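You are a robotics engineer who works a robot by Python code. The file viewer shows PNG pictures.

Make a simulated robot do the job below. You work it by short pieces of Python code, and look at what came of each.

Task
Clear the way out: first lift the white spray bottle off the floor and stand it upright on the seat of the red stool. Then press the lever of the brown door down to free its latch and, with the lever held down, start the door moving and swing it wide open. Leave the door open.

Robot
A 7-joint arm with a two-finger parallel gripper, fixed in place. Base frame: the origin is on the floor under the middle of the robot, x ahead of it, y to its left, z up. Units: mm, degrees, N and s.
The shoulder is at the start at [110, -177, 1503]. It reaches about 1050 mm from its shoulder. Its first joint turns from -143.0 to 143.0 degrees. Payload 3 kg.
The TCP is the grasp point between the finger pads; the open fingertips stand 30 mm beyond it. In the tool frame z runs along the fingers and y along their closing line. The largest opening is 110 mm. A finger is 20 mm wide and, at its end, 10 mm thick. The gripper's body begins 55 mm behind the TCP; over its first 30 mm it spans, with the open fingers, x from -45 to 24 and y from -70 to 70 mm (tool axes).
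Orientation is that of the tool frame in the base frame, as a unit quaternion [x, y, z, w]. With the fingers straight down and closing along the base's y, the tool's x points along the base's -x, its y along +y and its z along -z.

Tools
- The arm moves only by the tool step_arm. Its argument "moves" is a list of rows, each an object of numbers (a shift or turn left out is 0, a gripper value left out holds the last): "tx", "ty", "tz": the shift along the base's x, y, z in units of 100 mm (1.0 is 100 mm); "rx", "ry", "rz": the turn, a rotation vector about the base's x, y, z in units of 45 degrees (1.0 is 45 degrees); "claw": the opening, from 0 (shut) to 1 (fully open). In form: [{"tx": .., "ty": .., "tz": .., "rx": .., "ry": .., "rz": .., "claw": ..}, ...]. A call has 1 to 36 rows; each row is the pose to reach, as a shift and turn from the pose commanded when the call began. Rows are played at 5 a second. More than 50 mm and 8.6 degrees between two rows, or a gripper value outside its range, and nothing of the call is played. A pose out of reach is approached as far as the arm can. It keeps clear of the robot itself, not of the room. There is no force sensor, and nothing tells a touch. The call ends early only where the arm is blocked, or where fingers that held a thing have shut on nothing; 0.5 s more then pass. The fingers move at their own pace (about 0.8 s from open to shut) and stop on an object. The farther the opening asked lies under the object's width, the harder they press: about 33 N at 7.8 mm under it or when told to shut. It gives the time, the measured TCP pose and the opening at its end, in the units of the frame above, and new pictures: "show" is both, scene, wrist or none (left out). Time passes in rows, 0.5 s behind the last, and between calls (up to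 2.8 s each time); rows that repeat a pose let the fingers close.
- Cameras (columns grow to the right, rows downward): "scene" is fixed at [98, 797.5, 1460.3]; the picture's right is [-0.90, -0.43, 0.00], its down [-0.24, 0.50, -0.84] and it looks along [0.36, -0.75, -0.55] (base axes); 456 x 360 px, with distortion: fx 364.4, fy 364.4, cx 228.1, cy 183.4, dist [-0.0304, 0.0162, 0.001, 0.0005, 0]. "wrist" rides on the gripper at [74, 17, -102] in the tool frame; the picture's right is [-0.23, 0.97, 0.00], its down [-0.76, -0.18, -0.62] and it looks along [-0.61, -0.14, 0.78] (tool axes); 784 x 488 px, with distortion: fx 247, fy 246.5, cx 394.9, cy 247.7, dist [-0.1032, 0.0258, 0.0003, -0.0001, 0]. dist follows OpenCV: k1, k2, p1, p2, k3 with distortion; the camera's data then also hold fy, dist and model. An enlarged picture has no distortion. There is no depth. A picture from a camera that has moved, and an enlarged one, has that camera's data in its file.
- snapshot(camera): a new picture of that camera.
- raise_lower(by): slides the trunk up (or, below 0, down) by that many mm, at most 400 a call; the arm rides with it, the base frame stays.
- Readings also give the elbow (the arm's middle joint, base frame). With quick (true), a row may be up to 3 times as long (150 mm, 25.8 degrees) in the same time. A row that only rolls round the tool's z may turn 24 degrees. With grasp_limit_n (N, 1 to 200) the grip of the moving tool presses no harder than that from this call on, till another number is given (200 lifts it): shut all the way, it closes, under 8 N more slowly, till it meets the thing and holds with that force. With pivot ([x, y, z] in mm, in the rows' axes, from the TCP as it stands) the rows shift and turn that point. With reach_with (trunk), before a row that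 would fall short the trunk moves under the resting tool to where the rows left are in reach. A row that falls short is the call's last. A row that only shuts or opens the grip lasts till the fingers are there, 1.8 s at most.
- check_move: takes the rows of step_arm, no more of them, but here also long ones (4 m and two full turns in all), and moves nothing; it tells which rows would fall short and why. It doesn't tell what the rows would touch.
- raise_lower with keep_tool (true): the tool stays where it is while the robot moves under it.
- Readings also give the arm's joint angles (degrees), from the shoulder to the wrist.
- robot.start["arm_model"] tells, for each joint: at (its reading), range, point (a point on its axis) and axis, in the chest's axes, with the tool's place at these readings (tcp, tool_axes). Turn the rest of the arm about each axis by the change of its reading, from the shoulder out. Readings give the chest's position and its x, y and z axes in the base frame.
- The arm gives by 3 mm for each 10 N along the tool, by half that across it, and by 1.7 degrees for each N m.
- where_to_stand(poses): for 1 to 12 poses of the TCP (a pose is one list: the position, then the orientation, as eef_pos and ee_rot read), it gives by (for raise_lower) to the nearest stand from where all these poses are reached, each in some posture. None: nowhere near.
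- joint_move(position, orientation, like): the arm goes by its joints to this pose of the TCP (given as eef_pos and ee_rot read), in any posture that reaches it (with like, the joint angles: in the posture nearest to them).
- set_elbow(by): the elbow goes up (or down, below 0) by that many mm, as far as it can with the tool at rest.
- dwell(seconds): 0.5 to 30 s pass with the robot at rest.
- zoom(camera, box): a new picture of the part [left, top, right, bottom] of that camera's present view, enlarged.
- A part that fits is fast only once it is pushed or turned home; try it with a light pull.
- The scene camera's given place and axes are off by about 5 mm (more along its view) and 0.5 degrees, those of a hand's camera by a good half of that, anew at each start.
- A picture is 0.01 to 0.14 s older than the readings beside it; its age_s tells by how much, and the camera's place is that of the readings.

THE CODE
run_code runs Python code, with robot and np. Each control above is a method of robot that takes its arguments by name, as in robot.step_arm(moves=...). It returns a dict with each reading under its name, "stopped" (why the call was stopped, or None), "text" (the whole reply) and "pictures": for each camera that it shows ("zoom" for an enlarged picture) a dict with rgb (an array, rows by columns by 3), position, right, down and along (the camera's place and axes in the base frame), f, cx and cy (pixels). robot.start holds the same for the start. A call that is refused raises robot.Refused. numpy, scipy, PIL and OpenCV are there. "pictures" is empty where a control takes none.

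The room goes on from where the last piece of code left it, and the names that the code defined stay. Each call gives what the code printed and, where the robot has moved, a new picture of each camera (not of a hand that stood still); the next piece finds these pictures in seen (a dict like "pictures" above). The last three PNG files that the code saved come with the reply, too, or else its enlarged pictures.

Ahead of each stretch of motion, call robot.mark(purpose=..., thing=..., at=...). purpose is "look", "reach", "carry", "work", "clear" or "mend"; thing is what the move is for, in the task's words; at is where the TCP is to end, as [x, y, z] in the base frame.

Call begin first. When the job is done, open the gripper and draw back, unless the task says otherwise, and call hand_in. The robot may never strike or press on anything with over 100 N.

Request:
begin()

```text
The code runs in /workdir/runs/start0.
time_s: 0.0
eef_pos: [517.9, 366.4, 1123.1]
ee_rot: [0.0, 1.0, 0.0, -0.001]
gripper_width: 109.8
joint angles: [-77.5, 31.5, 16.4, 2.0, -2.5, -33.9, 44.2]
elbow: [361.3, 211.5, 1376.0]
trunk travel left (down, up): [-810.0, 80.0]
chest position: [1.7, 1.0, 1418.4]
chest axes: [[1.0, 0.0, -0.0014], [0.0, 1.0, -0.0006], [0.0014, 0.0006, 1.0]]
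at 0 s; pictures: scene, wrist
```

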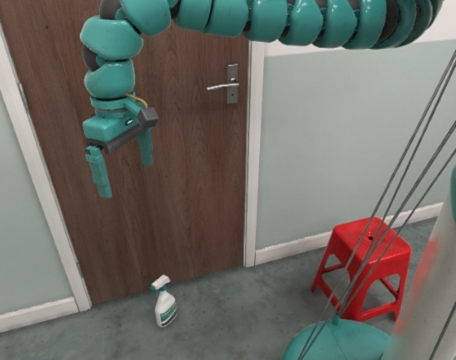

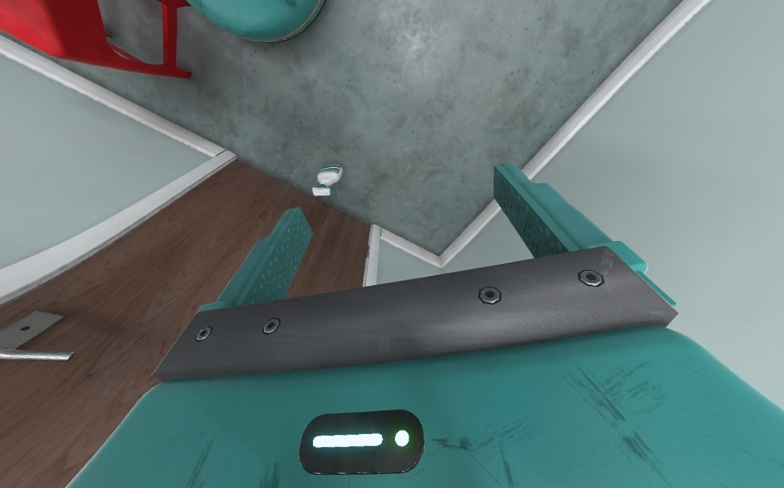

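```python
import json
from PIL import Image
s=robot.start
for k,v in s.items():
    if k!='pictures': print(k, v)
for c,p in s['pictures'].items():
    print(c,{k:(v if k!='rgb' else v.shape) for k,v in p.items()})
Image.fromarray(s['pictures']['scene']['rgb']).resize((1368,1080),Image.LANCZOS).save('scene0.png')
```

```text
stopped None
text time_s: 0.0
eef_pos: [517.9, 366.4, 1123.1]
ee_rot: [0.0, 1.0, 0.0, -0.001]
gripper_width: 109.8
joint angles: [-77.5, 31.5, 16.4, 2.0, -2.5, -33.9, 44.2]
elbow: [361.3, 211.5, 1376.0]
trunk travel left (down, up): [-810.0, 80.0]
chest position: [1.7, 1.0, 1418.4]
chest axes: [[1.0, 0.0, -0.0014], [0.0, 1.0, -0.0006], [0.0014, 0.0006, 1.0]]
time_s 0.0
eef_pos [517.9, 366.4, 1123.1]
ee_rot [0.0, 1.0, 0.0, -0.001]
gripper_width 109.8
joint angles [-77.5, 31.5, 16.4, 2.0, -2.5, -33.9, 44.2]
elbow [361.3, 211.5, 1376.0]
trunk travel left (down, up) [-810.0, 80.0]
chest position [1.7, 1.0, 1418.4]
chest axes [[1.0, 0.0, -0.0014], [0.0, 1.0, -0.0006], [0.0014, 0.0006, 1.0]]
arm_model {'at': [-77.5, 31.49, 16.42, 1.96, -2.49, -33.86, 44.22], 'range': [[-141.0, 141.0], [-24.0, 37.0], [-36.0, 36.0], [-17.0, 37.0], [-164.0, 164.0], [-39.0, 39.0], [-172.0, 172.0]], 'point': [[107.9, -178.2, 85.1], [128.1, -88.2, -84.9], [173.6, 32.1, -74.8], [358.2, 213.2, -44.1], [403.9, 257.7, -30.9], [514.7, 365.5, -97.6], [514.8, 365.5, -157.6]], 'axis': [[0.0014, 0.0006, -1.0], [2.9288, -0.6495, 0.0036], [0.0366, 0.1537, -1.9937], [2.8127, -2.8392, -0.1673], [0.7017, 0.6832, 0.2021], [2.0925, -2.1497, 0.0022], [0.0016, 0.0005, -1.0]], 'slides': [False, False, False, False, False, False, False], 'tcp': [515.0, 365.6, -292.6], 'tool_axes': [[-1.0, -0.0001, -0.0016], [-0.0001, 1.0, 0.0005], [0.0016, 0.0005, -1.0]]}
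scene {'position': array([  98. ,  797.5, 1460.3]), 'right': array([-0.9007, -0.4344,  0.    ]), 'down': array([-0.239 ,  0.4955, -0.8351]), 'along': array([ 0.3628, -0.7522, -0.5501]), 'f': 364.4, 'cx': 228.1, 'cy': 183.4, 'fy': 364.4, 'dist': array([-0.0304,  0.0162,  0.001 ,  0.0005,  0.    ]), 'model': 'radial', 'age_s': 0.112, 'rgb': (360, 456, 3)}
wrist {'position': array([ 445. ,  383.4, 1226. ]), 'right': array([ 2.268e-01,  9.740e-01, -3.000e-04]), 'down': array([ 0.762 , -0.1773,  0.6228]), 'along': array([ 0.6065, -0.1414, -0.7823]), 'f': 247.0, 'cx': 394.9, 'cy': 247.7, 'fy': 246.5, 'dist': array([-1.032e-01,  2.580e-02,  3.000e-04, -1.000e-04,  0.000e+00]), 'model': 'radial', 'age_s': 0.096, 'rgb': (488, 784, 3)}
at 0 s; pictures: scene0.png
```

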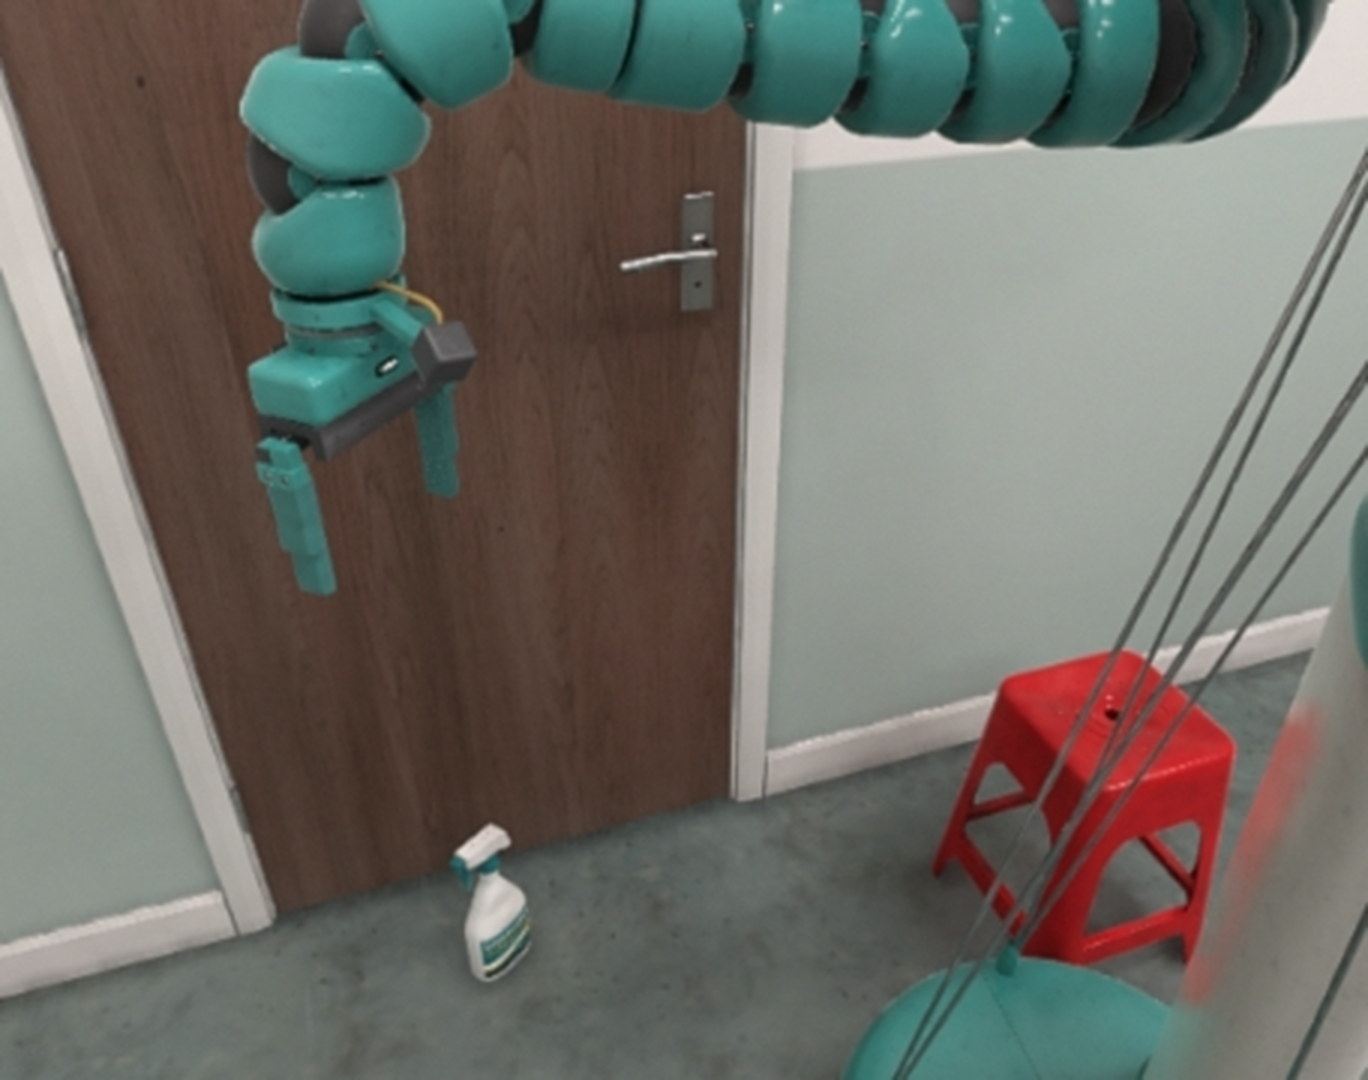

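```python
import cv2
from scipy.spatial.transform import Rotation as Rot
np.set_printoptions(precision=1,suppress=True)
def ray(p,u,v):
    K=np.array([[p['f'],0,p['cx']],[0,p.get('fy',p['f']),p['cy']],[0,0,1]],float)
    d=np.array(p['dist'],float) if p.get('dist') is not None else np.zeros(5)
    x,y=cv2.undistortPointsIter(np.array([[[u,v]]],float),K,d,None,None,(cv2.TERM_CRITERIA_COUNT|cv2.TERM_CRITERIA_EPS,100,1e-9))[0,0]
    r=x*np.array(p['right'])+y*np.array(p['down'])+np.array(p['along'])
    return np.array(p['position'],float), r/np.linalg.norm(r)
def onz(p,u,v,z=0):
    o,r=ray(p,u,v); return o+r*(z-o[2])/r[2]
def proj(p,X):
    X=np.atleast_2d(np.array(X,float))-p['position']
    c=np.stack([X@p['right'],X@p['down'],X@p['along']],1)
    K=np.array([[p['f'],0,p['cx']],[0,p.get('fy',p['f']),p['cy']],[0,0,1]],float)
    d=np.array(p['dist'],float) if p.get('dist') is not None else np.zeros(5)
    return cv2.projectPoints(c,np.zeros(3),np.zeros(3),K,d)[0][:,0]
def tri(*obs):
    A=np.zeros((3,3));b=np.zeros(3);rs=[]
    for p,u,v in obs:
        o,r=ray(p,u,v);M=np.eye(3)-np.outer(r,r);A+=M;b+=M@o;rs.append((o,M))
    X=np.linalg.solve(A,b)
    return X,[round(float(np.linalg.norm(M@(X-o))),1) for o,M in rs]
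def Z(cam,box,name):
    p=robot.zoom(camera=cam,box=box)['pictures']['zoom']
    Image.fromarray(p['rgb']).save(name+'.png'); print(name,p['rgb'].shape,p['f'],p['cx'],p['cy'])
    return p
S0=s['pictures']['scene'];W0=s['pictures']['wrist']
zb=Z('scene',[130,265,200,335],'zb')
zbw=Z('wrist',[290,145,365,215],'zbw')
zl=Z('scene',[195,52,265,112],'zl')
```

```text
zb (360, 456, 3) 1851.4 550.2 -415.0
zbw (488, 784, 3) 1632.7 850.7 705.6
zl (360, 456, 3) 2166.3 216.7 784.9
at 0 s; pictures: zb.png, zbw.png, zl.png
```

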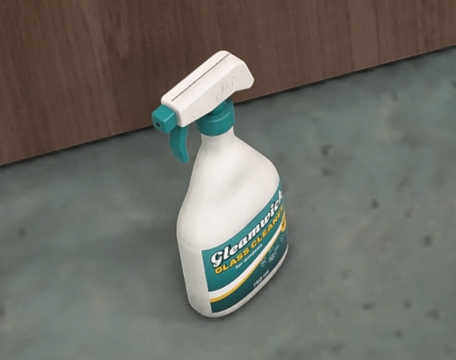

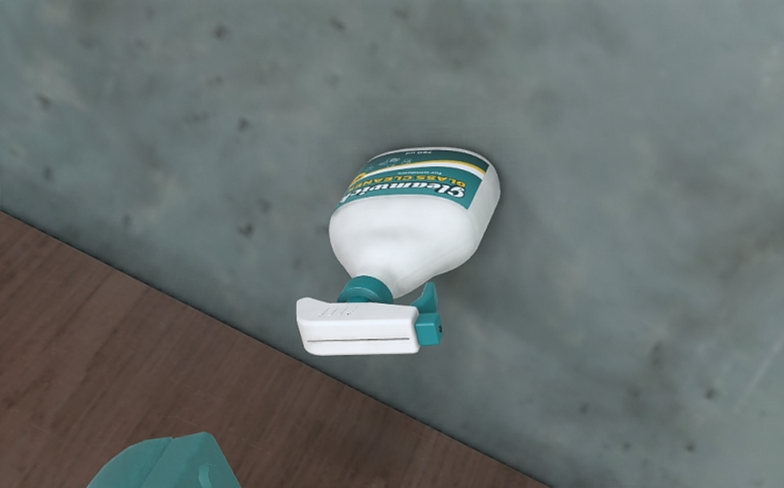

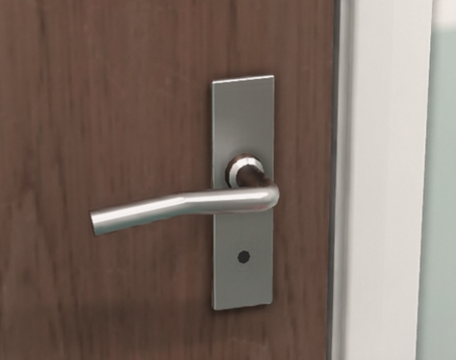

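```python
zs=Z('scene',[295,205,425,325],'zs')
zlw=Z('wrist',[0,295,100,375],'zlw')
zh=Z('scene',[50,240,130,320],'zh')
print({k:v for k,v in zlw.items() if k!='rgb'})
```

```text
zs (360, 456, 3) 1081.6 -166.3 -64.2
zlw (488, 784, 3) 1326.9 2400.1 -274.0
zh (360, 456, 3) 1618.0 845.6 -252.0
{'position': array([ 445. ,  383.4, 1226. ]), 'right': array([ 0.2,  1. , -0. ]), 'down': array([ 0.8, -0.2,  0.6]), 'along': array([ 0.6, -0.1, -0.8]), 'f': 1326.9, 'cx': 2400.1, 'cy': -274.0, 'age_s': 0.096}
at 0 s; pictures: zs.png, zlw.png, zh.png
```

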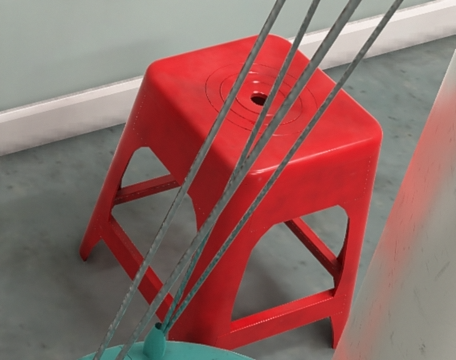

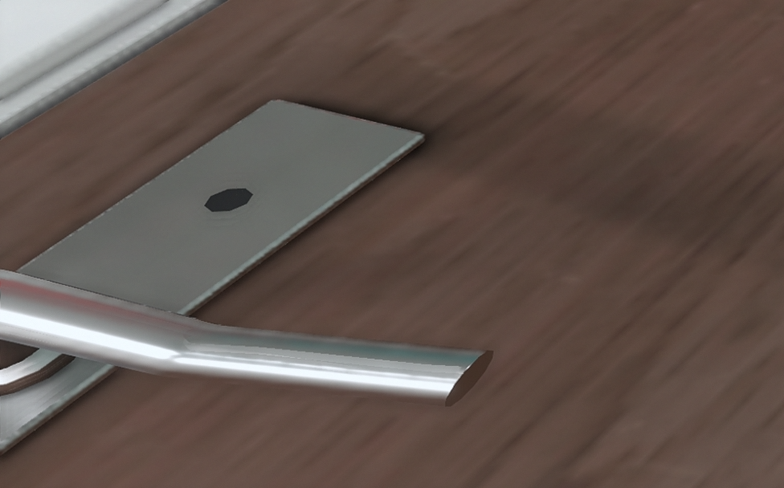

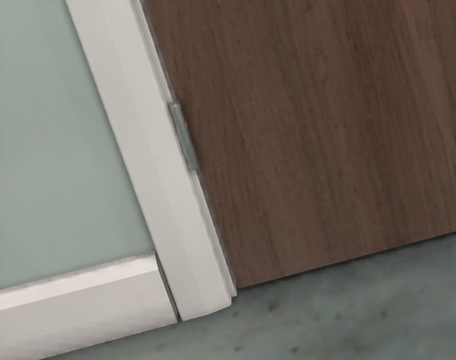

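```python
np.set_printoptions(precision=3,suppress=True)
print('door hinge foot',onz(zh,238,289,5), 'door foot',onz(zh,455,231,5), 'door latch foot',onz(S0,732/3,798/3,5))
print('zb door foot',onz(zb,0,166,5),onz(zb,455,46,5))
print('wrist door foot',onz(zbw,0,211,5),onz(zbw,552,487,5),onz(W0,237,158,5),onz(W0,371,224,5))
print('nozzle',tri((zb,158,124),(zbw,440,328)))
print('head top rear',tri((zb,228,54),(zbw,308,341)))
print('head top front',tri((zb,170,101),(zbw,410,339)))
print('trigger tip',tri((zb,185,162),(zbw,431,283)))
print('collar',tri((zb,215,120),(zbw,365,292)))
print('750ml',tri((zb,261,279),(zbw,420,153)))
print('keyhole',tri((zl,244,257),(zlw,228,200)))
print('plate bl',tri((zl,215,309),(zlw,422,134)))
print('plate br',tri((zl,271,303),(zlw,275,100)))
print('lever tip',tri((zl,92,223),(zlw,469,378)))
print('lever bend',tri((zl,184,204),(zlw,180,346)))
print('stool foot',onz(zs,85,260),onz(zs,338,349), onz(W0,190,75))
zsw=Z('wrist',[0,0,200,125],'zsw')
zdw=Z('wrist',[340,205,440,290],'zdw')
zdl=Z('scene',[215,225,285,285],'zdl')
```

```text
door hinge foot [1187.944   54.528    5.   ] door foot [1024.443 -111.693    5.   ] door latch foot [ 627.851 -498.794    5.   ]
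zb door foot [1093.327  -40.394    5.   ] [ 769.175 -366.837    5.   ]
wrist door foot [ 768.852 -365.167    5.   ] [1098.054  -33.911    5.   ] [ 636.811 -489.929    5.   ] [1185.918   66.293    5.   ]
nozzle (array([827.526,  24.832, 269.544]), [3.4, 3.4])
head top rear (array([814.884, -57.912, 275.156]), [3.4, 3.4])
head top front (array([826.588,   7.336, 279.232]), [3.2, 3.2])
trigger tip (array([820.739,   8.333, 208.413]), [3.4, 3.4])
collar (array([811.643, -28.437, 226.274]), [1.7, 1.7])
750ml (array([790.672, -29.195,  23.957]), [4.9, 4.9])
keyhole (array([ 681.086, -453.039,  966.417]), [0.5, 0.5])
plate bl (array([ 697.386, -443.085,  930.873]), [1.0, 1.0])
plate br (array([ 667.742, -467.614,  931.949]), [0.6, 0.6])
lever tip (array([ 730.269, -337.801, 1017.682]), [0.2, 0.2])
lever bend (array([ 680.531, -364.75 , 1028.363]), [0.5, 0.5])
stool foot [ 247.407 -488.007    0.   ] [-151.439 -488.592    0.   ] [ 258.87  -486.218    0.   ]
zsw (488, 784, 3) 830.2 1457.5 931.5
zdw (488, 784, 3) 1404.6 420.3 245.1
zdl (360, 456, 3) 2175.3 97.0 -248.3
at 0 s; pictures: zsw.png, zdw.png, zdl.png
```

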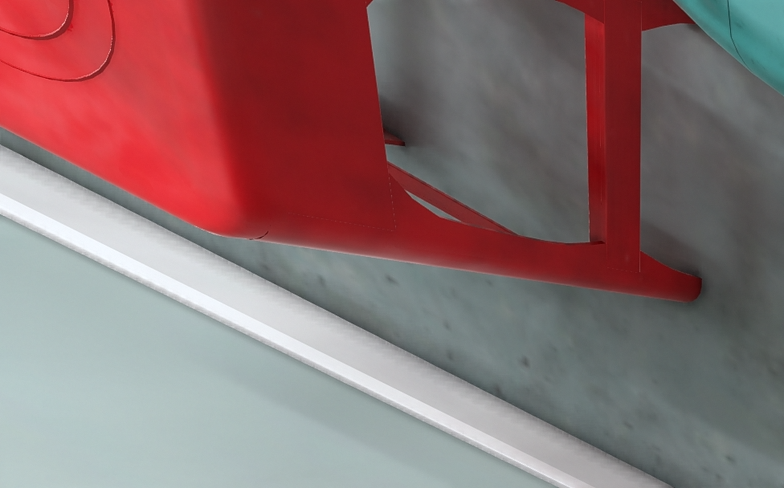

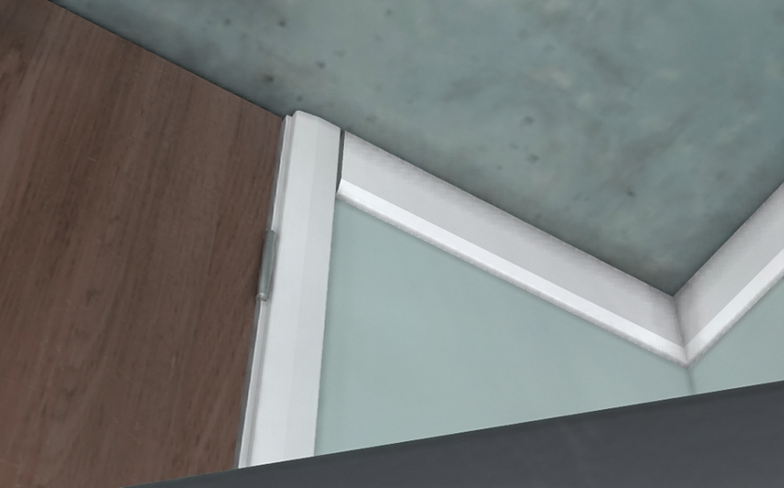

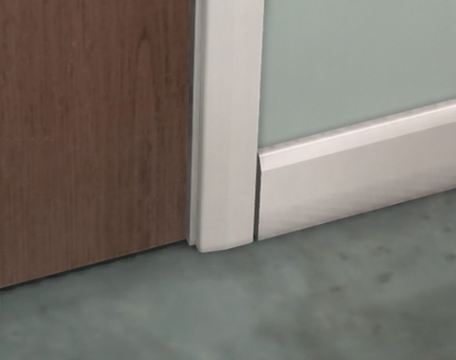

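```python
from scipy.optimize import least_squares
def Rx(a): return Rot.from_euler('x',a,degrees=True).as_matrix()
def Ry(a): return Rot.from_euler('y',a,degrees=True).as_matrix()
def Rz(a): return Rot.from_euler('z',a,degrees=True).as_matrix()
def _r(ax,a):
    c,s_=np.cos(np.radians(a)),np.sin(np.radians(a))
    if ax==0: return np.array([[1,0,0],[0,c,-s_],[0,s_,c]])
    if ax==1: return np.array([[c,0,s_],[0,1,0],[-s_,0,c]])
    return np.array([[c,-s_,0],[s_,c,0],[0,0,1]])
def fk(q,sz=1503.4):
    p=np.array([109.7,-177.2,sz]);R=_r(2,-q[0]);P=[p]
    for L,ax,a in [(85,1,-q[1]),(65,1,-q[1]),(65,1,-q[1]),(65,0,-q[2]),(65,0,-q[2])]+[(65,1,-q[3])]*4+[(65,2,-q[4]),(60,1,-q[5]),(65,1,-q[5]),(65,1,-q[5]),(60,2,-q[6]),(135,2,0)]:
        p=p-L*R[:,2];P.append(p);R=R@_r(ax,a)
    return np.array(P),R@RT
RT=np.eye(3)
q0=np.array(s['arm_model']['at'])
P,R=fk(q0);print(P,R)
QL=np.array(s['arm_model']['range'])
o,r=ray(zs,259,99)
for z in (420,440,450,460,480): print(z,onz(zs,259,99,z), onz(zs,150,66,z),onz(zs,380,132,z),onz(zs,272,35,z),onz(zsw,232,232,z))
print('hinge',tri((zh,174,102),(zdw,263,298)),tri((zh,193,171),(zdw,270,232)))
```

```text
[[ 109.7   -177.2   1503.4  ]
 [ 109.7   -177.2   1418.4  ]
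 [ 117.049 -144.052 1362.972]
 [ 129.582  -87.52  1333.443]
 [ 143.607  -24.253 1338.509]
 [ 175.      32.456 1343.368]
 [ 221.198   77.982 1347.624]
 [ 267.331  123.312 1354.095]
 [ 313.346  168.394 1362.771]
 [ 359.188  213.174 1373.644]
 [ 404.805  257.6   1386.7  ]
 [ 446.912  298.609 1398.751]
 [ 490.011  340.568 1374.116]
 [ 515.974  365.827 1320.144]
 [ 515.992  365.82  1260.144]
 [ 516.032  365.803 1125.144]] [[ 1. -0. -0.]
 [ 0.  1.  0.]
 [ 0. -0.  1.]]
420 [  55.795 -507.667  420.   ] [ 210.934 -512.955  420.   ] [-102.894 -509.91   420.   ] [  57.972 -667.916  420.   ] [ 216.558 -498.582  420.   ]
440 [  56.606 -482.575  440.   ] [ 208.763 -487.761  440.   ] [ -99.032 -484.775  440.   ] [  58.742 -639.743  440.   ] [ 222.227 -476.697  440.   ]
450 [  57.012 -470.029  450.   ] [ 207.678 -475.164  450.   ] [ -97.101 -472.207  450.   ] [  59.126 -625.656  450.   ] [ 225.061 -465.754  450.   ]
460 [  57.418 -457.483  460.   ] [ 206.592 -462.567  460.   ] [ -95.169 -459.64   460.   ] [  59.511 -611.57   460.   ] [ 227.895 -454.811  460.   ]
480 [  58.229 -432.391  480.   ] [ 204.421 -437.373  480.   ] [ -91.307 -434.504  480.   ] [  60.281 -583.397  480.   ] [ 233.564 -432.926  480.   ]
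hinge (array([1170.289,   74.828,  317.526]), [4.0, 4.0]) (array([1187.556,   65.958,  203.285]), [3.4, 3.4])
at 0 s; pictures: none, as the robot has not moved
```

```python
RT=np.diag([-1.,1,-1])
def ik(pos,R,sz,qi,w=0.01,marg=0.5):
    pos=np.array(pos,float);qi=np.clip(np.array(qi,float),QL[:,0]+marg+.01,QL[:,1]-marg-.01)
    def f(q):
        P,Rq=fk(q,sz)
        return np.r_[P[-1]-pos,300*Rot.from_matrix(Rq@R.T).as_rotvec(),w*(q-qi)*np.array([1,3,2,4,1,3,1])]
    r=least_squares(f,qi,bounds=(QL[:,0]+marg,QL[:,1]-marg),max_nfev=60)
    return r.x,np.linalg.norm(r.fun[:6])
rng=np.random.default_rng(0)
def ikm(pos,R,sz,n=8):
    out=[]
    for i in range(n):
        qi=rng.uniform(QL[:,0],QL[:,1]); qi[0]=-np.degrees(np.arctan2(pos[1]+177,pos[0]-110))
        out.append(ik(pos,R,sz,qi,w=0.001))
    return sorted(out,key=lambda t:t[1])
def frame(z,y):
    z=np.array(z,float);z/=np.linalg.norm(z);y=np.array(y,float);y-=z*(y@z);y/=np.linalg.norm(y)
    return np.stack([np.cross(y,z),y,z],1)
def dirv(a,e=0): a,e=np.radians(a),np.radians(e); return np.array([np.cos(a)*np.cos(e),np.sin(a)*np.cos(e),np.sin(e)])
np.set_printoptions(precision=1,suppress=True)
for lean in (0,10,20,30,45,60):
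  for sz in (694,750):
    R=frame(dirv(80,-90+lean),dirv(170))
    o=ikm([816,-30,255],R,sz,6)
    print(lean,sz,[(q.round(0),round(e,1)) for q,e in o[:2]])
```

```text
0 694 [(array([ -34.,   24.,   17.,    9., -163.,   35.,  106.]), np.float64(57.1)), (array([ -34.,   24.,   17.,    9., -163.,   35.,  106.]), np.float64(57.1))]
0 750 [(array([-12.,  29.,   0.,   1.,   0., -28., -68.]), np.float64(27.1)), (array([-12.,  29.,  -0.,   1.,  -0., -28., -68.]), np.float64(27.1))]
10 694 [(array([ -9.,  30.,   0.,   0.,   9., -29., -72.]), np.float64(10.0)), (array([ -9.,  30.,   0.,   0.,   9., -29., -72.]), np.float64(10.0))]
10 750 [(array([ -9.,  28.,   0.,   0.,  10., -27., -73.]), np.float64(16.7)), (array([ -9.,  28.,   0.,   0.,  10., -27., -73.]), np.float64(16.7))]
20 694 [(array([  -6.,   30.,    1.,    0., -161.,   29.,  103.]), np.float64(1.9)), (array([  -6.,   30.,    1.,    0., -161.,   29.,  103.]), np.float64(1.9))]
20 750 [(array([ -6.,  28.,   1.,   0.,  20., -27., -78.]), np.float64(9.4)), (array([  -6.,   28.,    1.,    0., -160.,   27.,  102.]), np.float64(9.4))]
30 694 [(array([ -1.,  27.,   0.,   4.,  30., -30., -78.]), np.float64(0.0)), (array([  7.,  28.,  -6.,   1.,  28., -28., -78.]), np.float64(0.0))]
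30 750 [(array([ -3.,  28.,   1.,   0.,  30., -26., -85.]), np.float64(5.5)), (array([  -3.,   28.,    1.,    0., -150.,   26.,   95.]), np.float64(5.5))]
45 694 [(array([  6.,  26.,  -1.,   4.,  44., -29., -84.]), np.float64(0.0)), (array([ -2.,  25.,   5.,   4.,  47., -30., -85.]), np.float64(0.0))]
45 750 [(array([  1.,  27.,   2.,  -0.,  47., -26., -95.]), np.float64(6.5)), (array([   1.,   27.,    2.,   -0., -133.,   26.,   85.]), np.float64(6.5))]
60 694 [(array([   4.,   27.,    2.,   -1., -118.,   28.,   79.]), np.float64(1.6)), (array([   4.,   27.,    2.,   -1., -118.,   28.,   79.]), np.float64(1.6))]
60 750 [(array([   4.,   25.,    2.,   -1.,   63.,  -26., -105.]), np.float64(15.6)), (array([   4.,   25.,    2.,   -1.,   63.,  -26., -105.]), np.float64(15.6))]
at 0 s; pictures: none, as the robot has not moved
```

```python
print(proj(S0,[[0,0,z] for z in (0,200,400,600,800,1000,1200,1400)]))
print('corner',onz(W0,441,258),onz(W0,686,0))
for z in (0,100,200,300,400): print(z,onz(S0,335,322,z),onz(W0,275,41,z),onz(W0,325,3,z),onz(W0,200,10,z))
za=Z('scene',[270,180,456,360],'za')
zw2=Z('wrist',[150,0,350,100],'zw2')
zs2=Z('scene',[328,210,416,272],'zs2')
```

```text
[[342.9 407.3]
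 [353.1 379.1]
 [365.2 345.5]
 [379.9 304.5]
 [397.9 253.7]
 [420.6 189.1]
 [449.9 104.8]
 [489.6  -9.5]]
corner [1548.9  437.9    0. ] [ 496.2 1476.4    0. ]
0 [ 108.1 -363.3    0. ] [253.6 -65.3   0. ] [196.6 173.2   0. ] [  96.2 -298.4    0. ]
100 [ 107.4 -283.8  100. ] [269.2 -28.7 100. ] [216.8 190.3 100. ] [ 124.6 -242.8  100. ]
200 [ 106.7 -204.3  200. ] [284.8   7.9 200. ] [237.1 207.5 200. ] [ 153.1 -187.2  200. ]
300 [ 106.  -124.8  300. ] [300.4  44.5 300. ] [257.4 224.6 300. ] [ 181.5 -131.6  300. ]
400 [105.3 -45.3 400. ] [316.   81.1 400. ] [277.6 241.8 400. ] [210.  -75.9 400. ]
za (360, 456, 3) 720.1 -13.7 7.0
zw2 (488, 784, 3) 855.6 946.0 964.1
zs2 (360, 456, 3) 1864.5 -512.2 -116.3
at 0 s; pictures: za.png, zw2.png, zs2.png
```

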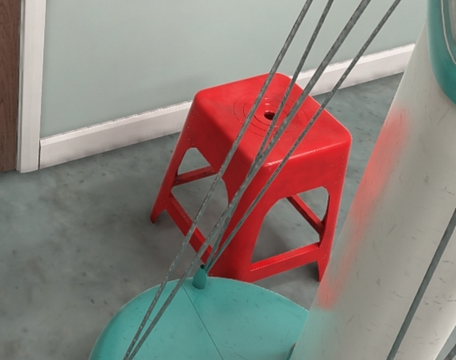

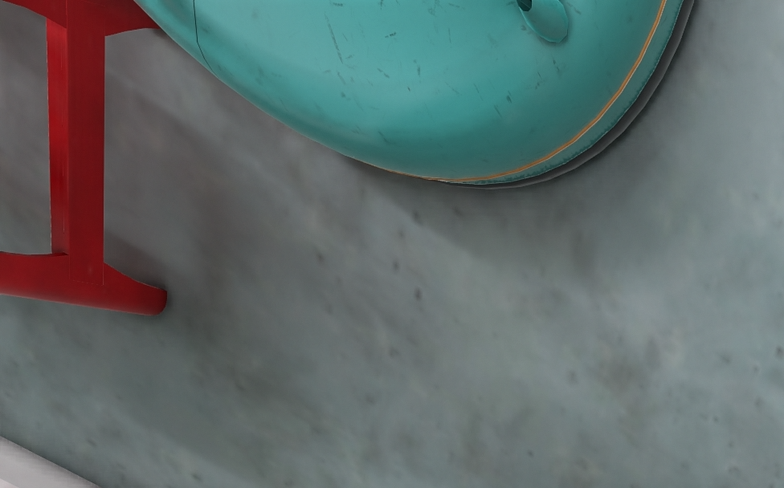

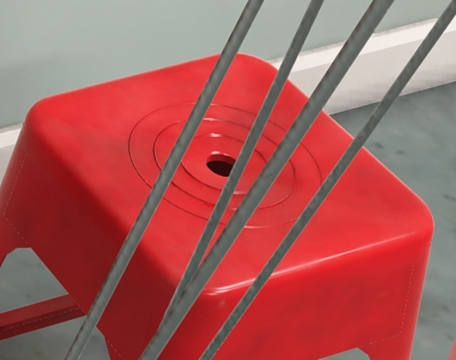

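```python
ro=[(zs2,u,v) for u,v in [(128,145),(137,122),(160,107),(182,103),(225,106),(250,113),(313,160),(290,223),(140,177),(185,210)]]+[(zsw,u,v) for u,v in [(113,10),(112,45),(100,70),(70,80),(30,74),(0,62)]]
rm=[(zs2,u,v) for u,v in [(154,148),(165,128),(220,120),(296,176),(280,203),(215,203),(175,183)]]+[(zsw,u,v) for u,v in [(72,5),(65,28),(40,38),(0,32)]]
def f(x):
    return [np.linalg.norm(onz(p,u,v,x[2])[:2]-x[:2])-x[3] for p,u,v in ro]+[np.linalg.norm(onz(p,u,v,x[2])[:2]-x[:2])-x[4] for p,u,v in rm]
r=least_squares(f,[55,-488,435,75,50]);print(r.x,r.fun)
print('hole dia',np.linalg.norm(onz(zs2,206,160,r.x[2])-onz(zs2,237,168,r.x[2])))
print('head width',onz(zbw,360,324,275),onz(zbw,360,354,275),onz(zbw,308,341,277),onz(zbw,410,339,277),onz(zb,228,54,277),onz(zb,170,101,277))
for yaw in (30,0,-20,-45,-70,-100):
  for sz in (1100,1200,1300,1400,1500):
    R=frame(dirv(yaw,-55),dirv(yaw+90))
    o=ikm([55,-488,690],R,sz,4)
    print(yaw,sz,[(q.round(0).tolist(),float(round(e,1))) for q,e in o[:2]])
```

```text
[  54.7 -512.8  417.8   76.8   56.1] [-1.5 -0.4  1.3  1.2  1.2  1.4 -0.2 -0.4 -1.9 -3.5  7.2  3.8  1.7 -1.4
 -3.7 -4.9 -1.6  0.1  1.2  1.2  0.1 -4.4 -3.9  6.2  3.7 -0.2 -2.4]
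hole dia 24.480264069897007
head width [814.3 -19.1 275. ] [833.4 -27.5 275. ] [816.8 -55.  277. ] [830.1   8.3 277. ] [811.1 -58.7 277. ] [825.3   4.1 277. ]
30 1100 [([114.0, 9.0, 35.0, 32.0, -50.0, 38.0, 99.0], 50.1), ([74.0, 34.0, 35.0, -8.0, -8.0, -38.0, 171.0], 178.8)]
30 1200 [([102.0, 5.0, 35.0, 28.0, -66.0, 38.0, 84.0], 22.1), ([140.0, 36.0, -26.0, -16.0, 42.0, -26.0, -153.0], 104.8)]
30 1300 [([87.0, 2.0, 35.0, 22.0, -76.0, 37.0, 70.0], 0.0), ([-4.0, -23.0, 35.0, 9.0, 10.0, 27.0, 44.0], 66.5)]
30 1400 [([65.0, 27.0, 34.0, -16.0, -161.0, 20.0, -1.0], 0.0), ([-9.0, -23.0, 31.0, 14.0, -163.0, -18.0, -147.0], 40.4)]
30 1500 [([125.0, 23.0, -5.0, -13.0, -158.0, 16.0, 16.0], 0.0), ([110.0, 6.0, 5.0, 16.0, 30.0, -36.0, -142.0], 0.0)]
0 1100 [([124.0, 9.0, 30.0, 32.0, -55.0, 38.0, 123.0], 0.0), ([81.0, 36.0, 35.0, -13.0, -3.0, -32.0, -146.0], 170.2)]
0 1200 [([122.0, 4.0, 26.0, 31.0, 105.0, -38.0, -69.0], 0.0), ([104.0, 0.0, -35.0, 36.0, 116.0, 38.0, 31.0], 148.3)]
0 1300 [([108.0, 1.0, 30.0, 27.0, 97.0, -33.0, -84.0], 0.0), ([107.0, 1.0, 31.0, 27.0, -81.0, 33.0, 96.0], 0.0)]
0 1400 [([68.0, 24.0, 35.0, -16.0, 49.0, -21.0, 171.0], 50.9), ([140.0, 26.0, -12.0, -16.0, 40.0, -15.0, -155.0], 64.0)]
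0 1500 [([108.0, 2.0, 10.0, 18.0, 52.0, -32.0, -116.0], 0.0), ([52.0, -4.0, 29.0, 11.0, -66.0, 23.0, 64.0], 0.0)]
-20 1100 [([136.0, 8.0, 22.0, 36.0, 115.0, -38.0, -35.0], 0.0), ([134.0, 8.0, 33.0, 36.0, -54.0, 33.0, 140.0], 0.0)]
-20 1200 [([9.0, -23.0, 35.0, 8.0, 27.0, 26.0, 68.0], 175.1), ([140.0, 33.0, -15.0, -16.0, 45.0, -24.0, -130.0], 188.8)]
-20 1300 [([119.0, -1.0, 28.0, 31.0, 91.0, -31.0, -67.0], 0.0), ([128.0, -1.0, 16.0, 32.0, -105.0, 37.0, 110.0], 0.0)]
-20 1400 [([97.0, -4.0, 29.0, 24.0, -89.0, 24.0, 101.0], 0.0), ([140.0, -4.0, -28.0, 29.0, 147.0, 38.0, 43.0], 24.3)]
-20 1500 [([64.0, 19.0, 29.0, -16.0, -98.0, 21.0, 2.0], 0.0), ([125.0, -1.0, 3.0, 21.0, 40.0, -31.0, -106.0], 0.0)]
-45 1100 [([140.0, 7.0, 18.0, 36.0, 105.0, -38.0, -18.0], 44.9), ([128.0, 12.0, 22.0, 36.0, -66.0, 38.0, -171.0], 92.3)]
-45 1200 [([134.0, 1.0, 35.0, 36.0, 104.0, -26.0, -33.0], 24.2), ([134.0, 1.0, 35.0, 36.0, 104.0, -26.0, -33.0], 24.2)]
-45 1300 [([129.0, -4.0, 25.0, 34.0, 77.0, -28.0, -45.0], 0.0), ([103.0, -6.0, 35.0, 36.0, -126.0, 22.0, -171.0], 113.8)]
-45 1400 [([118.0, -5.0, 17.0, 29.0, 62.0, -26.0, -60.0], 0.0), ([134.0, -6.0, -3.0, 31.0, 31.0, -34.0, -83.0], 0.0)]
-45 1500 [([24.0, -17.0, 29.0, 19.0, -149.0, -0.0, -136.0], 0.0), ([23.0, -17.0, 29.0, 19.0, -114.0, -0.0, -171.0], 0.0)]
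-70 1100 [([133.0, 9.0, 23.0, 36.0, -78.0, 37.0, -171.0], 98.6), ([97.0, 9.0, -35.0, 36.0, 97.0, 38.0, 99.0], 150.1)]
-70 1200 [([90.0, 32.0, 35.0, -16.0, -153.0, 20.0, 61.0], 242.0), ([90.0, 32.0, 35.0, -16.0, -153.0, 20.0, 61.0], 242.0)]
-70 1300 [([126.0, -6.0, 35.0, 36.0, 68.0, -20.0, -6.0], 9.3), ([126.0, -6.0, 35.0, 36.0, 68.0, -20.0, -6.0], 9.3)]
-70 1400 [([92.0, -10.0, 35.0, 30.0, -127.0, 12.0, -171.0], 0.0), ([105.0, -9.0, 24.0, 31.0, -130.0, 18.0, 165.0], 0.0)]
-70 1500 [([92.0, -8.0, 15.0, 24.0, 46.0, -13.0, -29.0], 0.0), ([102.0, -7.0, 10.0, 24.0, 43.0, -16.0, -41.0], 0.0)]
-100 1100 [([85.0, 11.0, -35.0, 36.0, 80.0, 35.0, 133.0], 141.9), ([115.0, 11.0, 35.0, 36.0, 100.0, -35.0, 47.0], 141.9)]
-100 1200 [([86.0, -2.0, -35.0, 36.0, -59.0, -24.0, -37.0], 111.8), ([114.0, -2.0, 35.0, 36.0, 59.0, -24.0, 38.0], 111.8)]
-100 1300 [([100.0, -10.0, -0.0, 36.0, -0.0, -26.0, -0.0], 32.6), ([94.0, -10.0, -15.0, 36.0, 163.0, 25.0, 160.0], 33.5)]
-100 1400 [([92.0, -10.0, 15.0, 32.0, 9.0, -21.0, 31.0], 0.0), ([89.0, -10.0, -5.0, 32.0, 163.0, 21.0, -171.0], 29.4)]
-100 1500 [([83.0, -9.0, 8.0, 25.0, -2.0, -15.0, 30.0], 0.0), ([54.0, -11.0, 20.0, 25.0, -1.0, -16.0, 74.0], 0.0)]
at 0 s; pictures: none, as the robot has not moved
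```

```python
from scipy.spatial.transform import Slerp
from scipy.interpolate import CubicSpline, PchipInterpolator
st=dict(s)
def cur(): return np.array(st['eef_pos'],float),Rot.from_quat(st['ee_rot']).as_matrix()
def upd(r):
    global st
    st=r
    print({k:r.get(k) for k in ('stopped','time_s','eef_pos','ee_rot','gripper_width','joint angles','elbow','trunk travel left (down, up)','chest position')})
    return r
def rows(poses,base=None,claws=None):
    p0,R0=base if base is not None else cur();out=[]
    for i,(p,R) in enumerate(poses):
        t=(np.array(p)-p0)/100;rv=np.degrees(Rot.from_matrix(R@R0.T).as_rotvec())/45
        d=dict(zip(('tx','ty','tz','rx','ry','rz'),map(float,np.r_[t,rv])))
        if claws is not None and claws[i] is not None: d['claw']=float(claws[i])
        out.append(d)
    return out
def ease(n,a=0.25):
    t=np.linspace(0,1,2001);v=np.clip(np.minimum(t,1-t)/a,0,1)*.85+.15;c=np.cumsum(v);c=(c-c[0])/(c[-1]-c[0])
    return np.interp(np.arange(1,n+1)/n,t,c)
def timed(fn,vmax=42,wmax=7.5,a=0.25):
    ts=np.linspace(0,1,301);PP=[fn(t) for t in ts]
    d=[max(np.linalg.norm(b[0]-a_[0])/vmax,np.degrees(Rot.from_matrix(b[1]@a_[1].T).magnitude())/wmax,1e-6) for a_,b in zip(PP,PP[1:])]
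    c=np.r_[0,np.cumsum(d)];n=max(2,int(np.ceil(c[-1]/(1-.85*a))))
    tt=np.interp(ease(n,a)*c[-1],c,ts)
    return [fn(t) for t in tt],tt
def bez(ps,Ra,Rb,t0=0,t1=1):
    sl=Slerp([0,1],Rot.from_matrix([Ra,Rb]));ps=np.array(ps,float)
    def fn(t):
        q=ps
        while len(q)>1:q=q[:-1]*(1-t)+q[1:]*t
        return q[0],sl(np.clip((t-t0)/(t1-t0),0,1)).as_matrix()
    return fn
H=np.array([1187.,60,0])
def doorco(P,th=0):
    P=np.atleast_2d(P)-H;return np.stack([P@dirv(225-th),P@dirv(135-th),P[:,2]],1)
def sim(poses,q=None,sz=None,show=3,th=0):
    q=np.array(st['joint angles']) if q is None else q;sz=st['chest position'][2]+85 if sz is None else sz;Q=[]
    for i,(p,R) in enumerate(poses):
        q,e=ik(p,R,sz,q,w=0.05);Q.append(q)
        if i%show==0 or i==len(poses)-1: print(i,p,q,round(e,1),'min n',doorco(fk(q,sz)[0],th)[:,1].min().round())
    return Q
Rg=frame(dirv(78,-55),dirv(-12))
p,R=cur()
ps,tt=timed(bez([p,[700,190,1170],[790,-65,1185]],R,Rg))
Q=sim(ps)
print(ik([818,-25,255],Rg,703,Q[-1]),ik([823,-25,255],Rg,703,Q[-1]))
print(robot.check_move(moves=rows(ps))['text'])
print(robot.where_to_stand(poses=[[820,-25,255]+Rot.from_matrix(Rg).as_quat().tolist()])['text'])
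```

```text
0 [ 524.2  360.3 1124.7] [-76.3  31.5  16.4   1.9  -1.7 -33.8  44.9] 0.0 min n 594.0
3 [ 570.2  312.  1136.4] [-75.8  32.   21.2   1.9   1.9 -34.   48.6] 0.0 min n 594.0
6 [ 636.8  229.5 1152.7] [-70.5  33.   26.    1.5   7.2 -34.1  56. ] 0.0 min n 465.0
9 [ 695.8  139.4 1166.2] [-61.7  33.9  28.3   0.9  12.3 -33.9  65. ] 0.0 min n 343.0
12 [ 746.5   42.2 1177. ] [-50.1  34.5  28.7   0.1  17.8 -33.5  75.4] 0.0 min n 233.0
15 [ 781.2  -40.9 1183.5] [-39.   34.6  27.6  -0.5  22.6 -32.9  84.8] 0.0 min n 153.0
17 [ 790.  -65. 1185.] [-35.6  34.6  26.9  -0.7  24.1 -32.7  87.7] 0.0 min n 131.0
(array([-15.9,  28.9,  11.1,  -0.5,  36.4, -27.5,  91.7]), np.float64(0.008877867877620628)) (array([ -8.9,  28.8,   6.3,  -0.3,  35.8, -27.2,  94.1]), np.float64(0.02333326352264151))
every row is in reach
by: -800.0
at 0 s; pictures: scene, wrist
```

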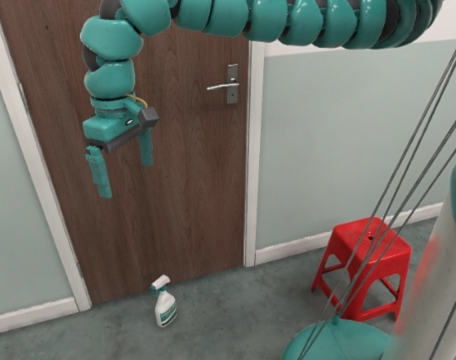

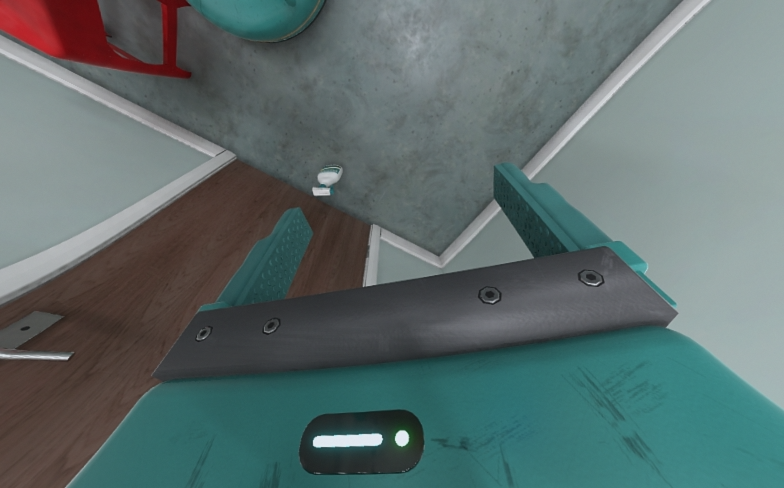

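```python
robot.mark(purpose='reach',thing='white spray bottle',at=[818,-25,255])
r=upd(robot.step_arm(moves=rows(ps,claws=[1-0.35*min(1,t*1.5) for t in tt]),show='both'))
W1=r['pictures']['wrist']
print(fk(st['joint angles'],st['chest position'][2]+85)[0])
print(proj(W1,[[818,-25,255],[730,-338,1018],[681,-453,966],[55,-488,435]]))
```

```text
{'stopped': None, 'time_s': 4.8, 'eef_pos': [789.2, -65.7, 1184.5], 'ee_rot': [0.74, 0.602, 0.234, -0.189], 'gripper_width': 72.8, 'joint angles': [-37.9, 33.6, 28.3, 0.5, 26.2, -33.6, 88.1], 'elbow': [545.6, -153.6, 1397.3], 'trunk travel left (down, up)': [-810.0, 80.0], 'chest position': [4.0, -2.4, 1421.3]}
[[ 109.7 -177.2 1506.3]
 [ 109.7 -177.2 1421.3]
 [ 138.1 -155.1 1367.2]
 [ 185.4 -118.3 1342. ]
 [ 235.7  -79.1 1354.2]
 [ 299.   -68.9 1364.9]
 [ 360.1  -90.1 1371.6]
 [ 421.1 -111.4 1378.8]
 [ 482.  -132.7 1386.7]
 [ 542.8 -154.2 1395. ]
 [ 603.5 -175.6 1404. ]
 [ 659.5 -195.5 1412.2]
 [ 720.8 -195.1 1390.6]
 [ 762.2 -173.  1345.6]
 [ 769.3 -139.4 1296.4]
 [ 785.2  -63.8 1185.7]]
[[426.3 219.3]
 [449.4 442.4]
 [443.  481.6]
 [296.4 392.2]]
at 5 s; pictures: scene, wrist
```

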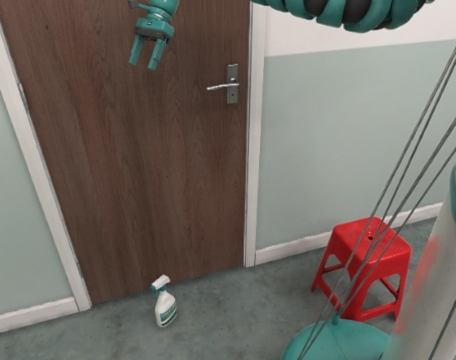

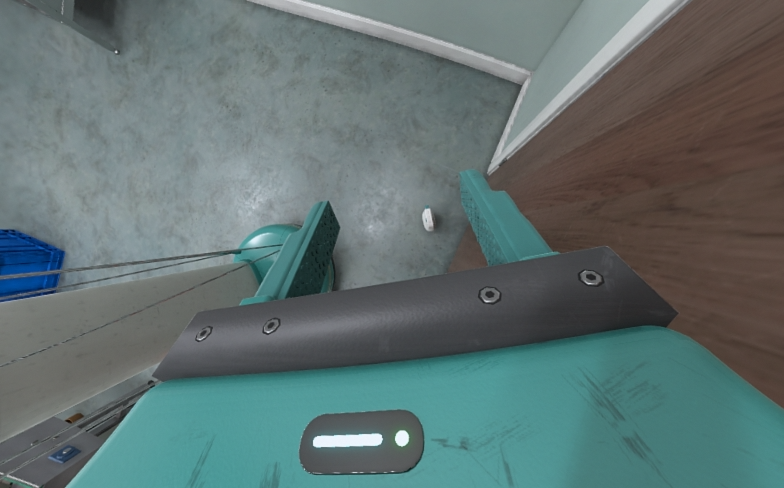

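```python
r=upd(robot.raise_lower(by=-400))
if not r['stopped']:
    r=upd(robot.raise_lower(by=-400))
W2=robot.snapshot(camera='wrist')['pictures']['wrist']
u,v=proj(W2,[818,-22,265])[0];print(u,v)
zb2=Z('wrist',[int(u-110),int(v-80),int(u+110),int(v+70)],'zb2')
zb3=Z('scene',[120,225,230,335],'zb3')
```

```text
{'stopped': None, 'time_s': 10.9, 'eef_pos': [789.6, -64.1, 787.5], 'ee_rot': [0.74, 0.602, 0.234, -0.189], 'gripper_width': 72.8, 'joint angles': [-37.7, 34.0, 28.2, 0.3, 25.2, -33.5, 87.9], 'elbow': [545.8, -156.7, 998.4], 'trunk travel left (down, up)': [-410.0, 480.0], 'chest position': [2.5, -2.1, 1019.4]}
{'stopped': None, 'time_s': 16.3, 'eef_pos': [787.4, -65.7, 386.1], 'ee_rot': [0.739, 0.602, 0.235, -0.189], 'gripper_width': 72.8, 'joint angles': [-37.6, 34.3, 28.2, 0.1, 24.6, -33.5, 87.9], 'elbow': [544.6, -153.9, 597.6], 'trunk travel left (down, up)': [-10.0, 880.0], 'chest position': [2.5, -1.0, 616.4]}
421.45147146162583 183.0111851147941
zb2 (488, 784, 3) 752.9 304.6 471.6
zb3 (360, 456, 3) 1182.1 401.4 -135.0
at 16 s; pictures: scene, wrist, zb2.png, zb3.png
```

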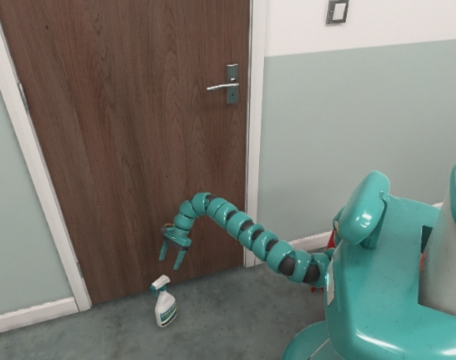

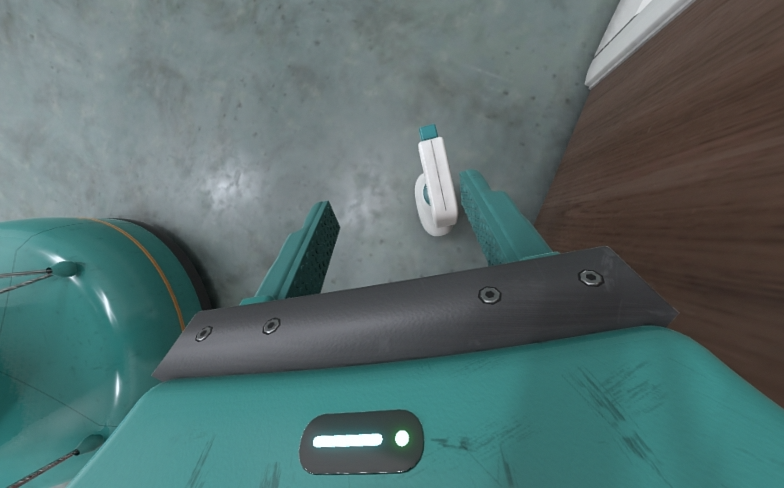

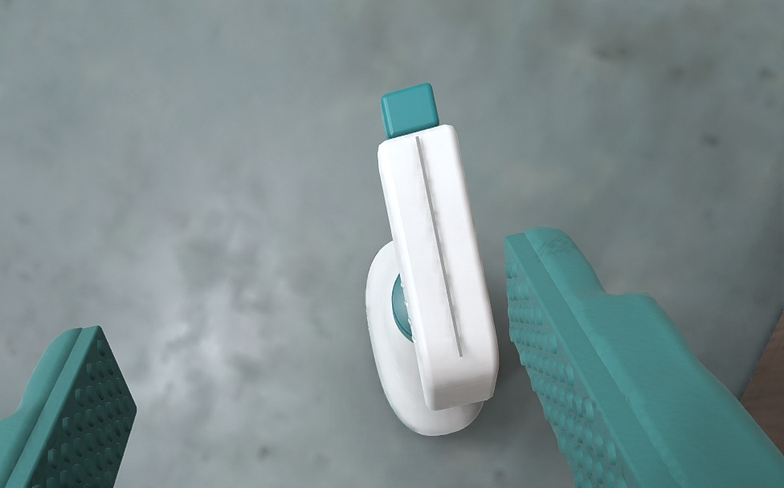

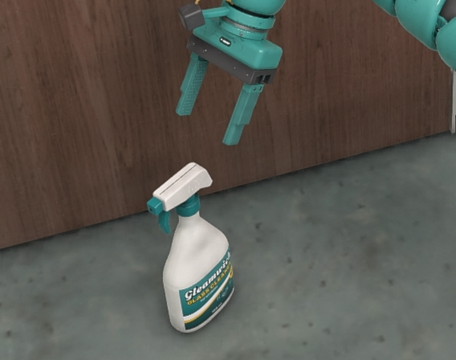

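```python
p,R=cur()
tips2=[p+R@np.array([0,sg*41.4,30]) for sg in (1,-1)]
print(proj(zb3,tips2))
print(proj(zb2,[p+R@np.array([sx*10,sg*36.4,30]) for sg in (1,-1) for sx in (1,-1)]))
for a,b,c in [((417,137),(170,101),(410,339)),((461,356),(228,54),(308,341))]:
    print(tri((zb2,*a),(zb,*b)),tri((zb2,*a),(zbw,*c)),tri((zb2,*a),(zb,*b),(zbw,*c)))
for z in (275,280,285): 
    a,b=onz(zb2,417,137,z),onz(zb2,461,356,z);print(z,a,b,np.degrees(np.arctan2(*(a-b)[[1,0]])),np.linalg.norm(a-b))
print('w',np.linalg.norm(onz(zb2,393,238,270)-onz(zb2,476,224,270)))
print('collar edge',onz(zb2,391,303,232))
print('body ends',onz(zb2,440,436,130),onz(zb2,366,310,130),onz(zb2,391,241,110))
```

```text
[[175.4 113.9]
 [221.7 143.4]]
[[480.3 275.7]
 [488.6 366.7]
 [113.  353.3]
 [148.2 432.8]]
(array([833.7,   5.6, 276.5]), [7.8, 7.8]) (array([836.5,   8.2, 274. ]), [5.1, 5.1]) (array([833. ,   6.2, 275.3]), [8.6, 7.3, 2.3])
(array([822.9, -60.6, 269.2]), [7.9, 7.9]) (array([825.8, -58.4, 264.9]), [4.7, 4.7]) (array([822.3, -60.3, 268. ]), [8.4, 7.5, 2.0])
275 [841.1   9.9 275. ] [828.9 -56.5 275. ] 79.59133789504385 67.55712910361002
280 [840.4   8.3 280. ] [828.4 -56.8 280. ] 79.59133789504396 66.13607043504439
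285 [839.6   6.7 285. ] [827.9 -57.  285. ] 79.59133789504398 64.71501176647874
w 25.72248364469153
collar edge [817.2 -26.9 232. ]
body ends [819.4 -83.  130. ] [809.  -10.6 130. ] [834.5  20.1 110. ]
at 16 s; pictures: none, as the robot has not moved
```

```python
def isscene(p): return np.linalg.norm(np.array(p['position'])-[98,797.5,1460.3])<1
def adj(p,c):
    d=c[:6] if isscene(p) else c[6:12]
    M=np.stack([p['right'],p['down'],p['along']],1);M2=M@Rot.from_rotvec(np.radians(d[3:])).as_matrix()
    q=dict(p);q['position']=p['position']+M@d[:3];q['right'],q['down'],q['along']=M2.T;return q
tracks={
'seam_f':[(zb2,417,137),(zb,170,101),(zbw,410,339)],
'seam_r':[(zb2,461,356),(zb,228,54),(zbw,308,341)],
'nozzle':[(zb,158,124),(zbw,440,328)],
'trig':[(zb,185,162),(zbw,431,283)],
'750':[(zb,261,279),(zbw,420,153)],
'key':[(zl,244,257),(zlw,228,200)],
'pbl':[(zl,215,309),(zlw,422,134)],
'pbr':[(zl,271,303),(zlw,275,100)],
'tip':[(zl,92,223),(zlw,469,378)],
'bend':[(zl,184,204),(zlw,180,346)],
'skirt':[(zh,179,322),(zdw,343,131)],
'dfoot':[(zh,238,289),(zdw,285,117)],
'sfoot':[(zs,85,260),(zsw,699,288)],
}
known=[(tips2[0],(zb3,183,113)),(tips2[1],(zb3,231,143))]
zk={'skirt':0,'sfoot':0}
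def pres(X,p,u,v):
    o,r=ray(p,u,v);d=X-o;L=np.linalg.norm(d);return np.cross(d,r)/(0.3+L*1.5/p['f'])
def BA():
    global C,PT,RING
    names=list(tracks)
    x0=np.r_[np.zeros(12),[55,-488,435,75,55],np.concatenate([tri(*tracks[n])[0] for n in names])]
    def f(x):
        c=x[:12];g=x[12:17];X=x[17:].reshape(-1,3)
        res=[c/np.array([4,4,7,.4,.4,.4,2,2,3.5,.25,.25,.25])]
        for n,Xi in zip(names,X):
            for p,u,v in tracks[n]: res.append(pres(Xi,adj(p,c),u,v))
            if n in zk: res.append([(Xi[2]-zk[n])/2])
        for Xi,(p,u,v) in known: res.append(pres(Xi,adj(p,c),u,v)/1.5)
        res.append([(np.linalg.norm(onz(adj(p,c),u,v,g[2])[:2]-g[:2])-g[3])/4 for p,u,v in ro])
        res.append([(np.linalg.norm(onz(adj(p,c),u,v,g[2])[:2]-g[:2])-g[4])/4 for p,u,v in rm])
        return np.concatenate(res)
    r=least_squares(f,x0,loss='soft_l1',diff_step=None,x_scale='jac')
    C=r.x[:12];RING=r.x[12:17];PT=dict(zip(names,r.x[17:].reshape(-1,3)))
    print('cost',r.cost,len(r.fun),'C',C.round(2).tolist(),'ring',RING)
    for n in names: print(n,PT[n],tri(*[(adj(p,C),u,v) for p,u,v in tracks[n]])[1])
BA()
```

```text
cost 4.738107071821441 131 C [0.76, 1.3, 3.2, 0.02, -0.43, 0.21, -0.33, 3.64, 3.04, -0.08, 0.05, 0.01] ring [  67.3 -494.8  426.8   74.9   54.8]
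seam_f [838.8   5.9 273.1] [0.3, 0.4, 0.6]
seam_r [827.2 -60.1 268.4] [0.2, 0.5, 0.6]
nozzle [838.9  23.9 264.4] [0.2, 0.2]
trig [831.9   7.9 204. ] [0.4, 0.4]
750 [801.7 -28.3  21.2] [0.5, 0.5]
key [ 678.4 -426.6  974.4] [0.1, 0.1]
pbl [ 693.4 -414.4  940.8] [0.2, 0.2]
pbr [ 665.5 -440.7  940.8] [0.3, 0.3]
tip [ 724.6 -311.7 1025.5] [0.1, 0.1]
bend [ 678.1 -342.3 1034.3] [0.1, 0.1]
skirt [1234.5  116.8   -0.1] [0.9, 0.9]
dfoot [1192.4   67.4   19.5] [0.5, 0.5]
sfoot [ 264.4 -482.7   -0.3] [0.1, 0.1]
at 16 s; pictures: none, as the robot has not moved
```

```python
G=np.array([831.0,-38,260]);Rg=frame(dirv(80,-55),dirv(-10))
p,R=cur()
ps,tt=timed(bez([p,G+[-6,-24,70],G],R,Rg),vmax=26)
Q=sim(ps,show=2)
c=robot.check_move(moves=rows(ps))['text'];print(c)
if 'every row' in c:
    robot.mark(purpose='reach',thing='white spray bottle',at=G.tolist())
    r=upd(robot.step_arm(moves=rows(ps)))
    zb4=Z('scene',[125,245,215,335],'zb4')
```

```text
0 [792.7 -65.1 377.8] [-34.5  33.7  26.2  -0.1  26.4 -33.   88. ] 0.0 min n 129.0
2 [813.4 -59.  336.5] [-23.   31.8  18.2  -0.4  31.9 -31.1  89.5] 0.0 min n 118.0
4 [826.9 -47.5 289.7] [ -4.2  29.8   4.5  -0.1  35.  -28.7  94. ] 0.4 min n 116.0
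6 [831. -38. 260.] [ -0.8  28.9   1.5  -0.1  35.1 -27.3  94.3] 7.5 min n 125.0
would fall short: row 6, 7 (row 6: the arm can't take that pose from this posture; short by 11.0 mm and 0.0 degrees; no clear posture reaches the last pose from here; it does with the tool turned by [9.0, -10.0, -6.0] degrees about the base axes; with reach_with the robot looks for a place from which the rows are in reach)
at 16 s; pictures: scene, wrist
```

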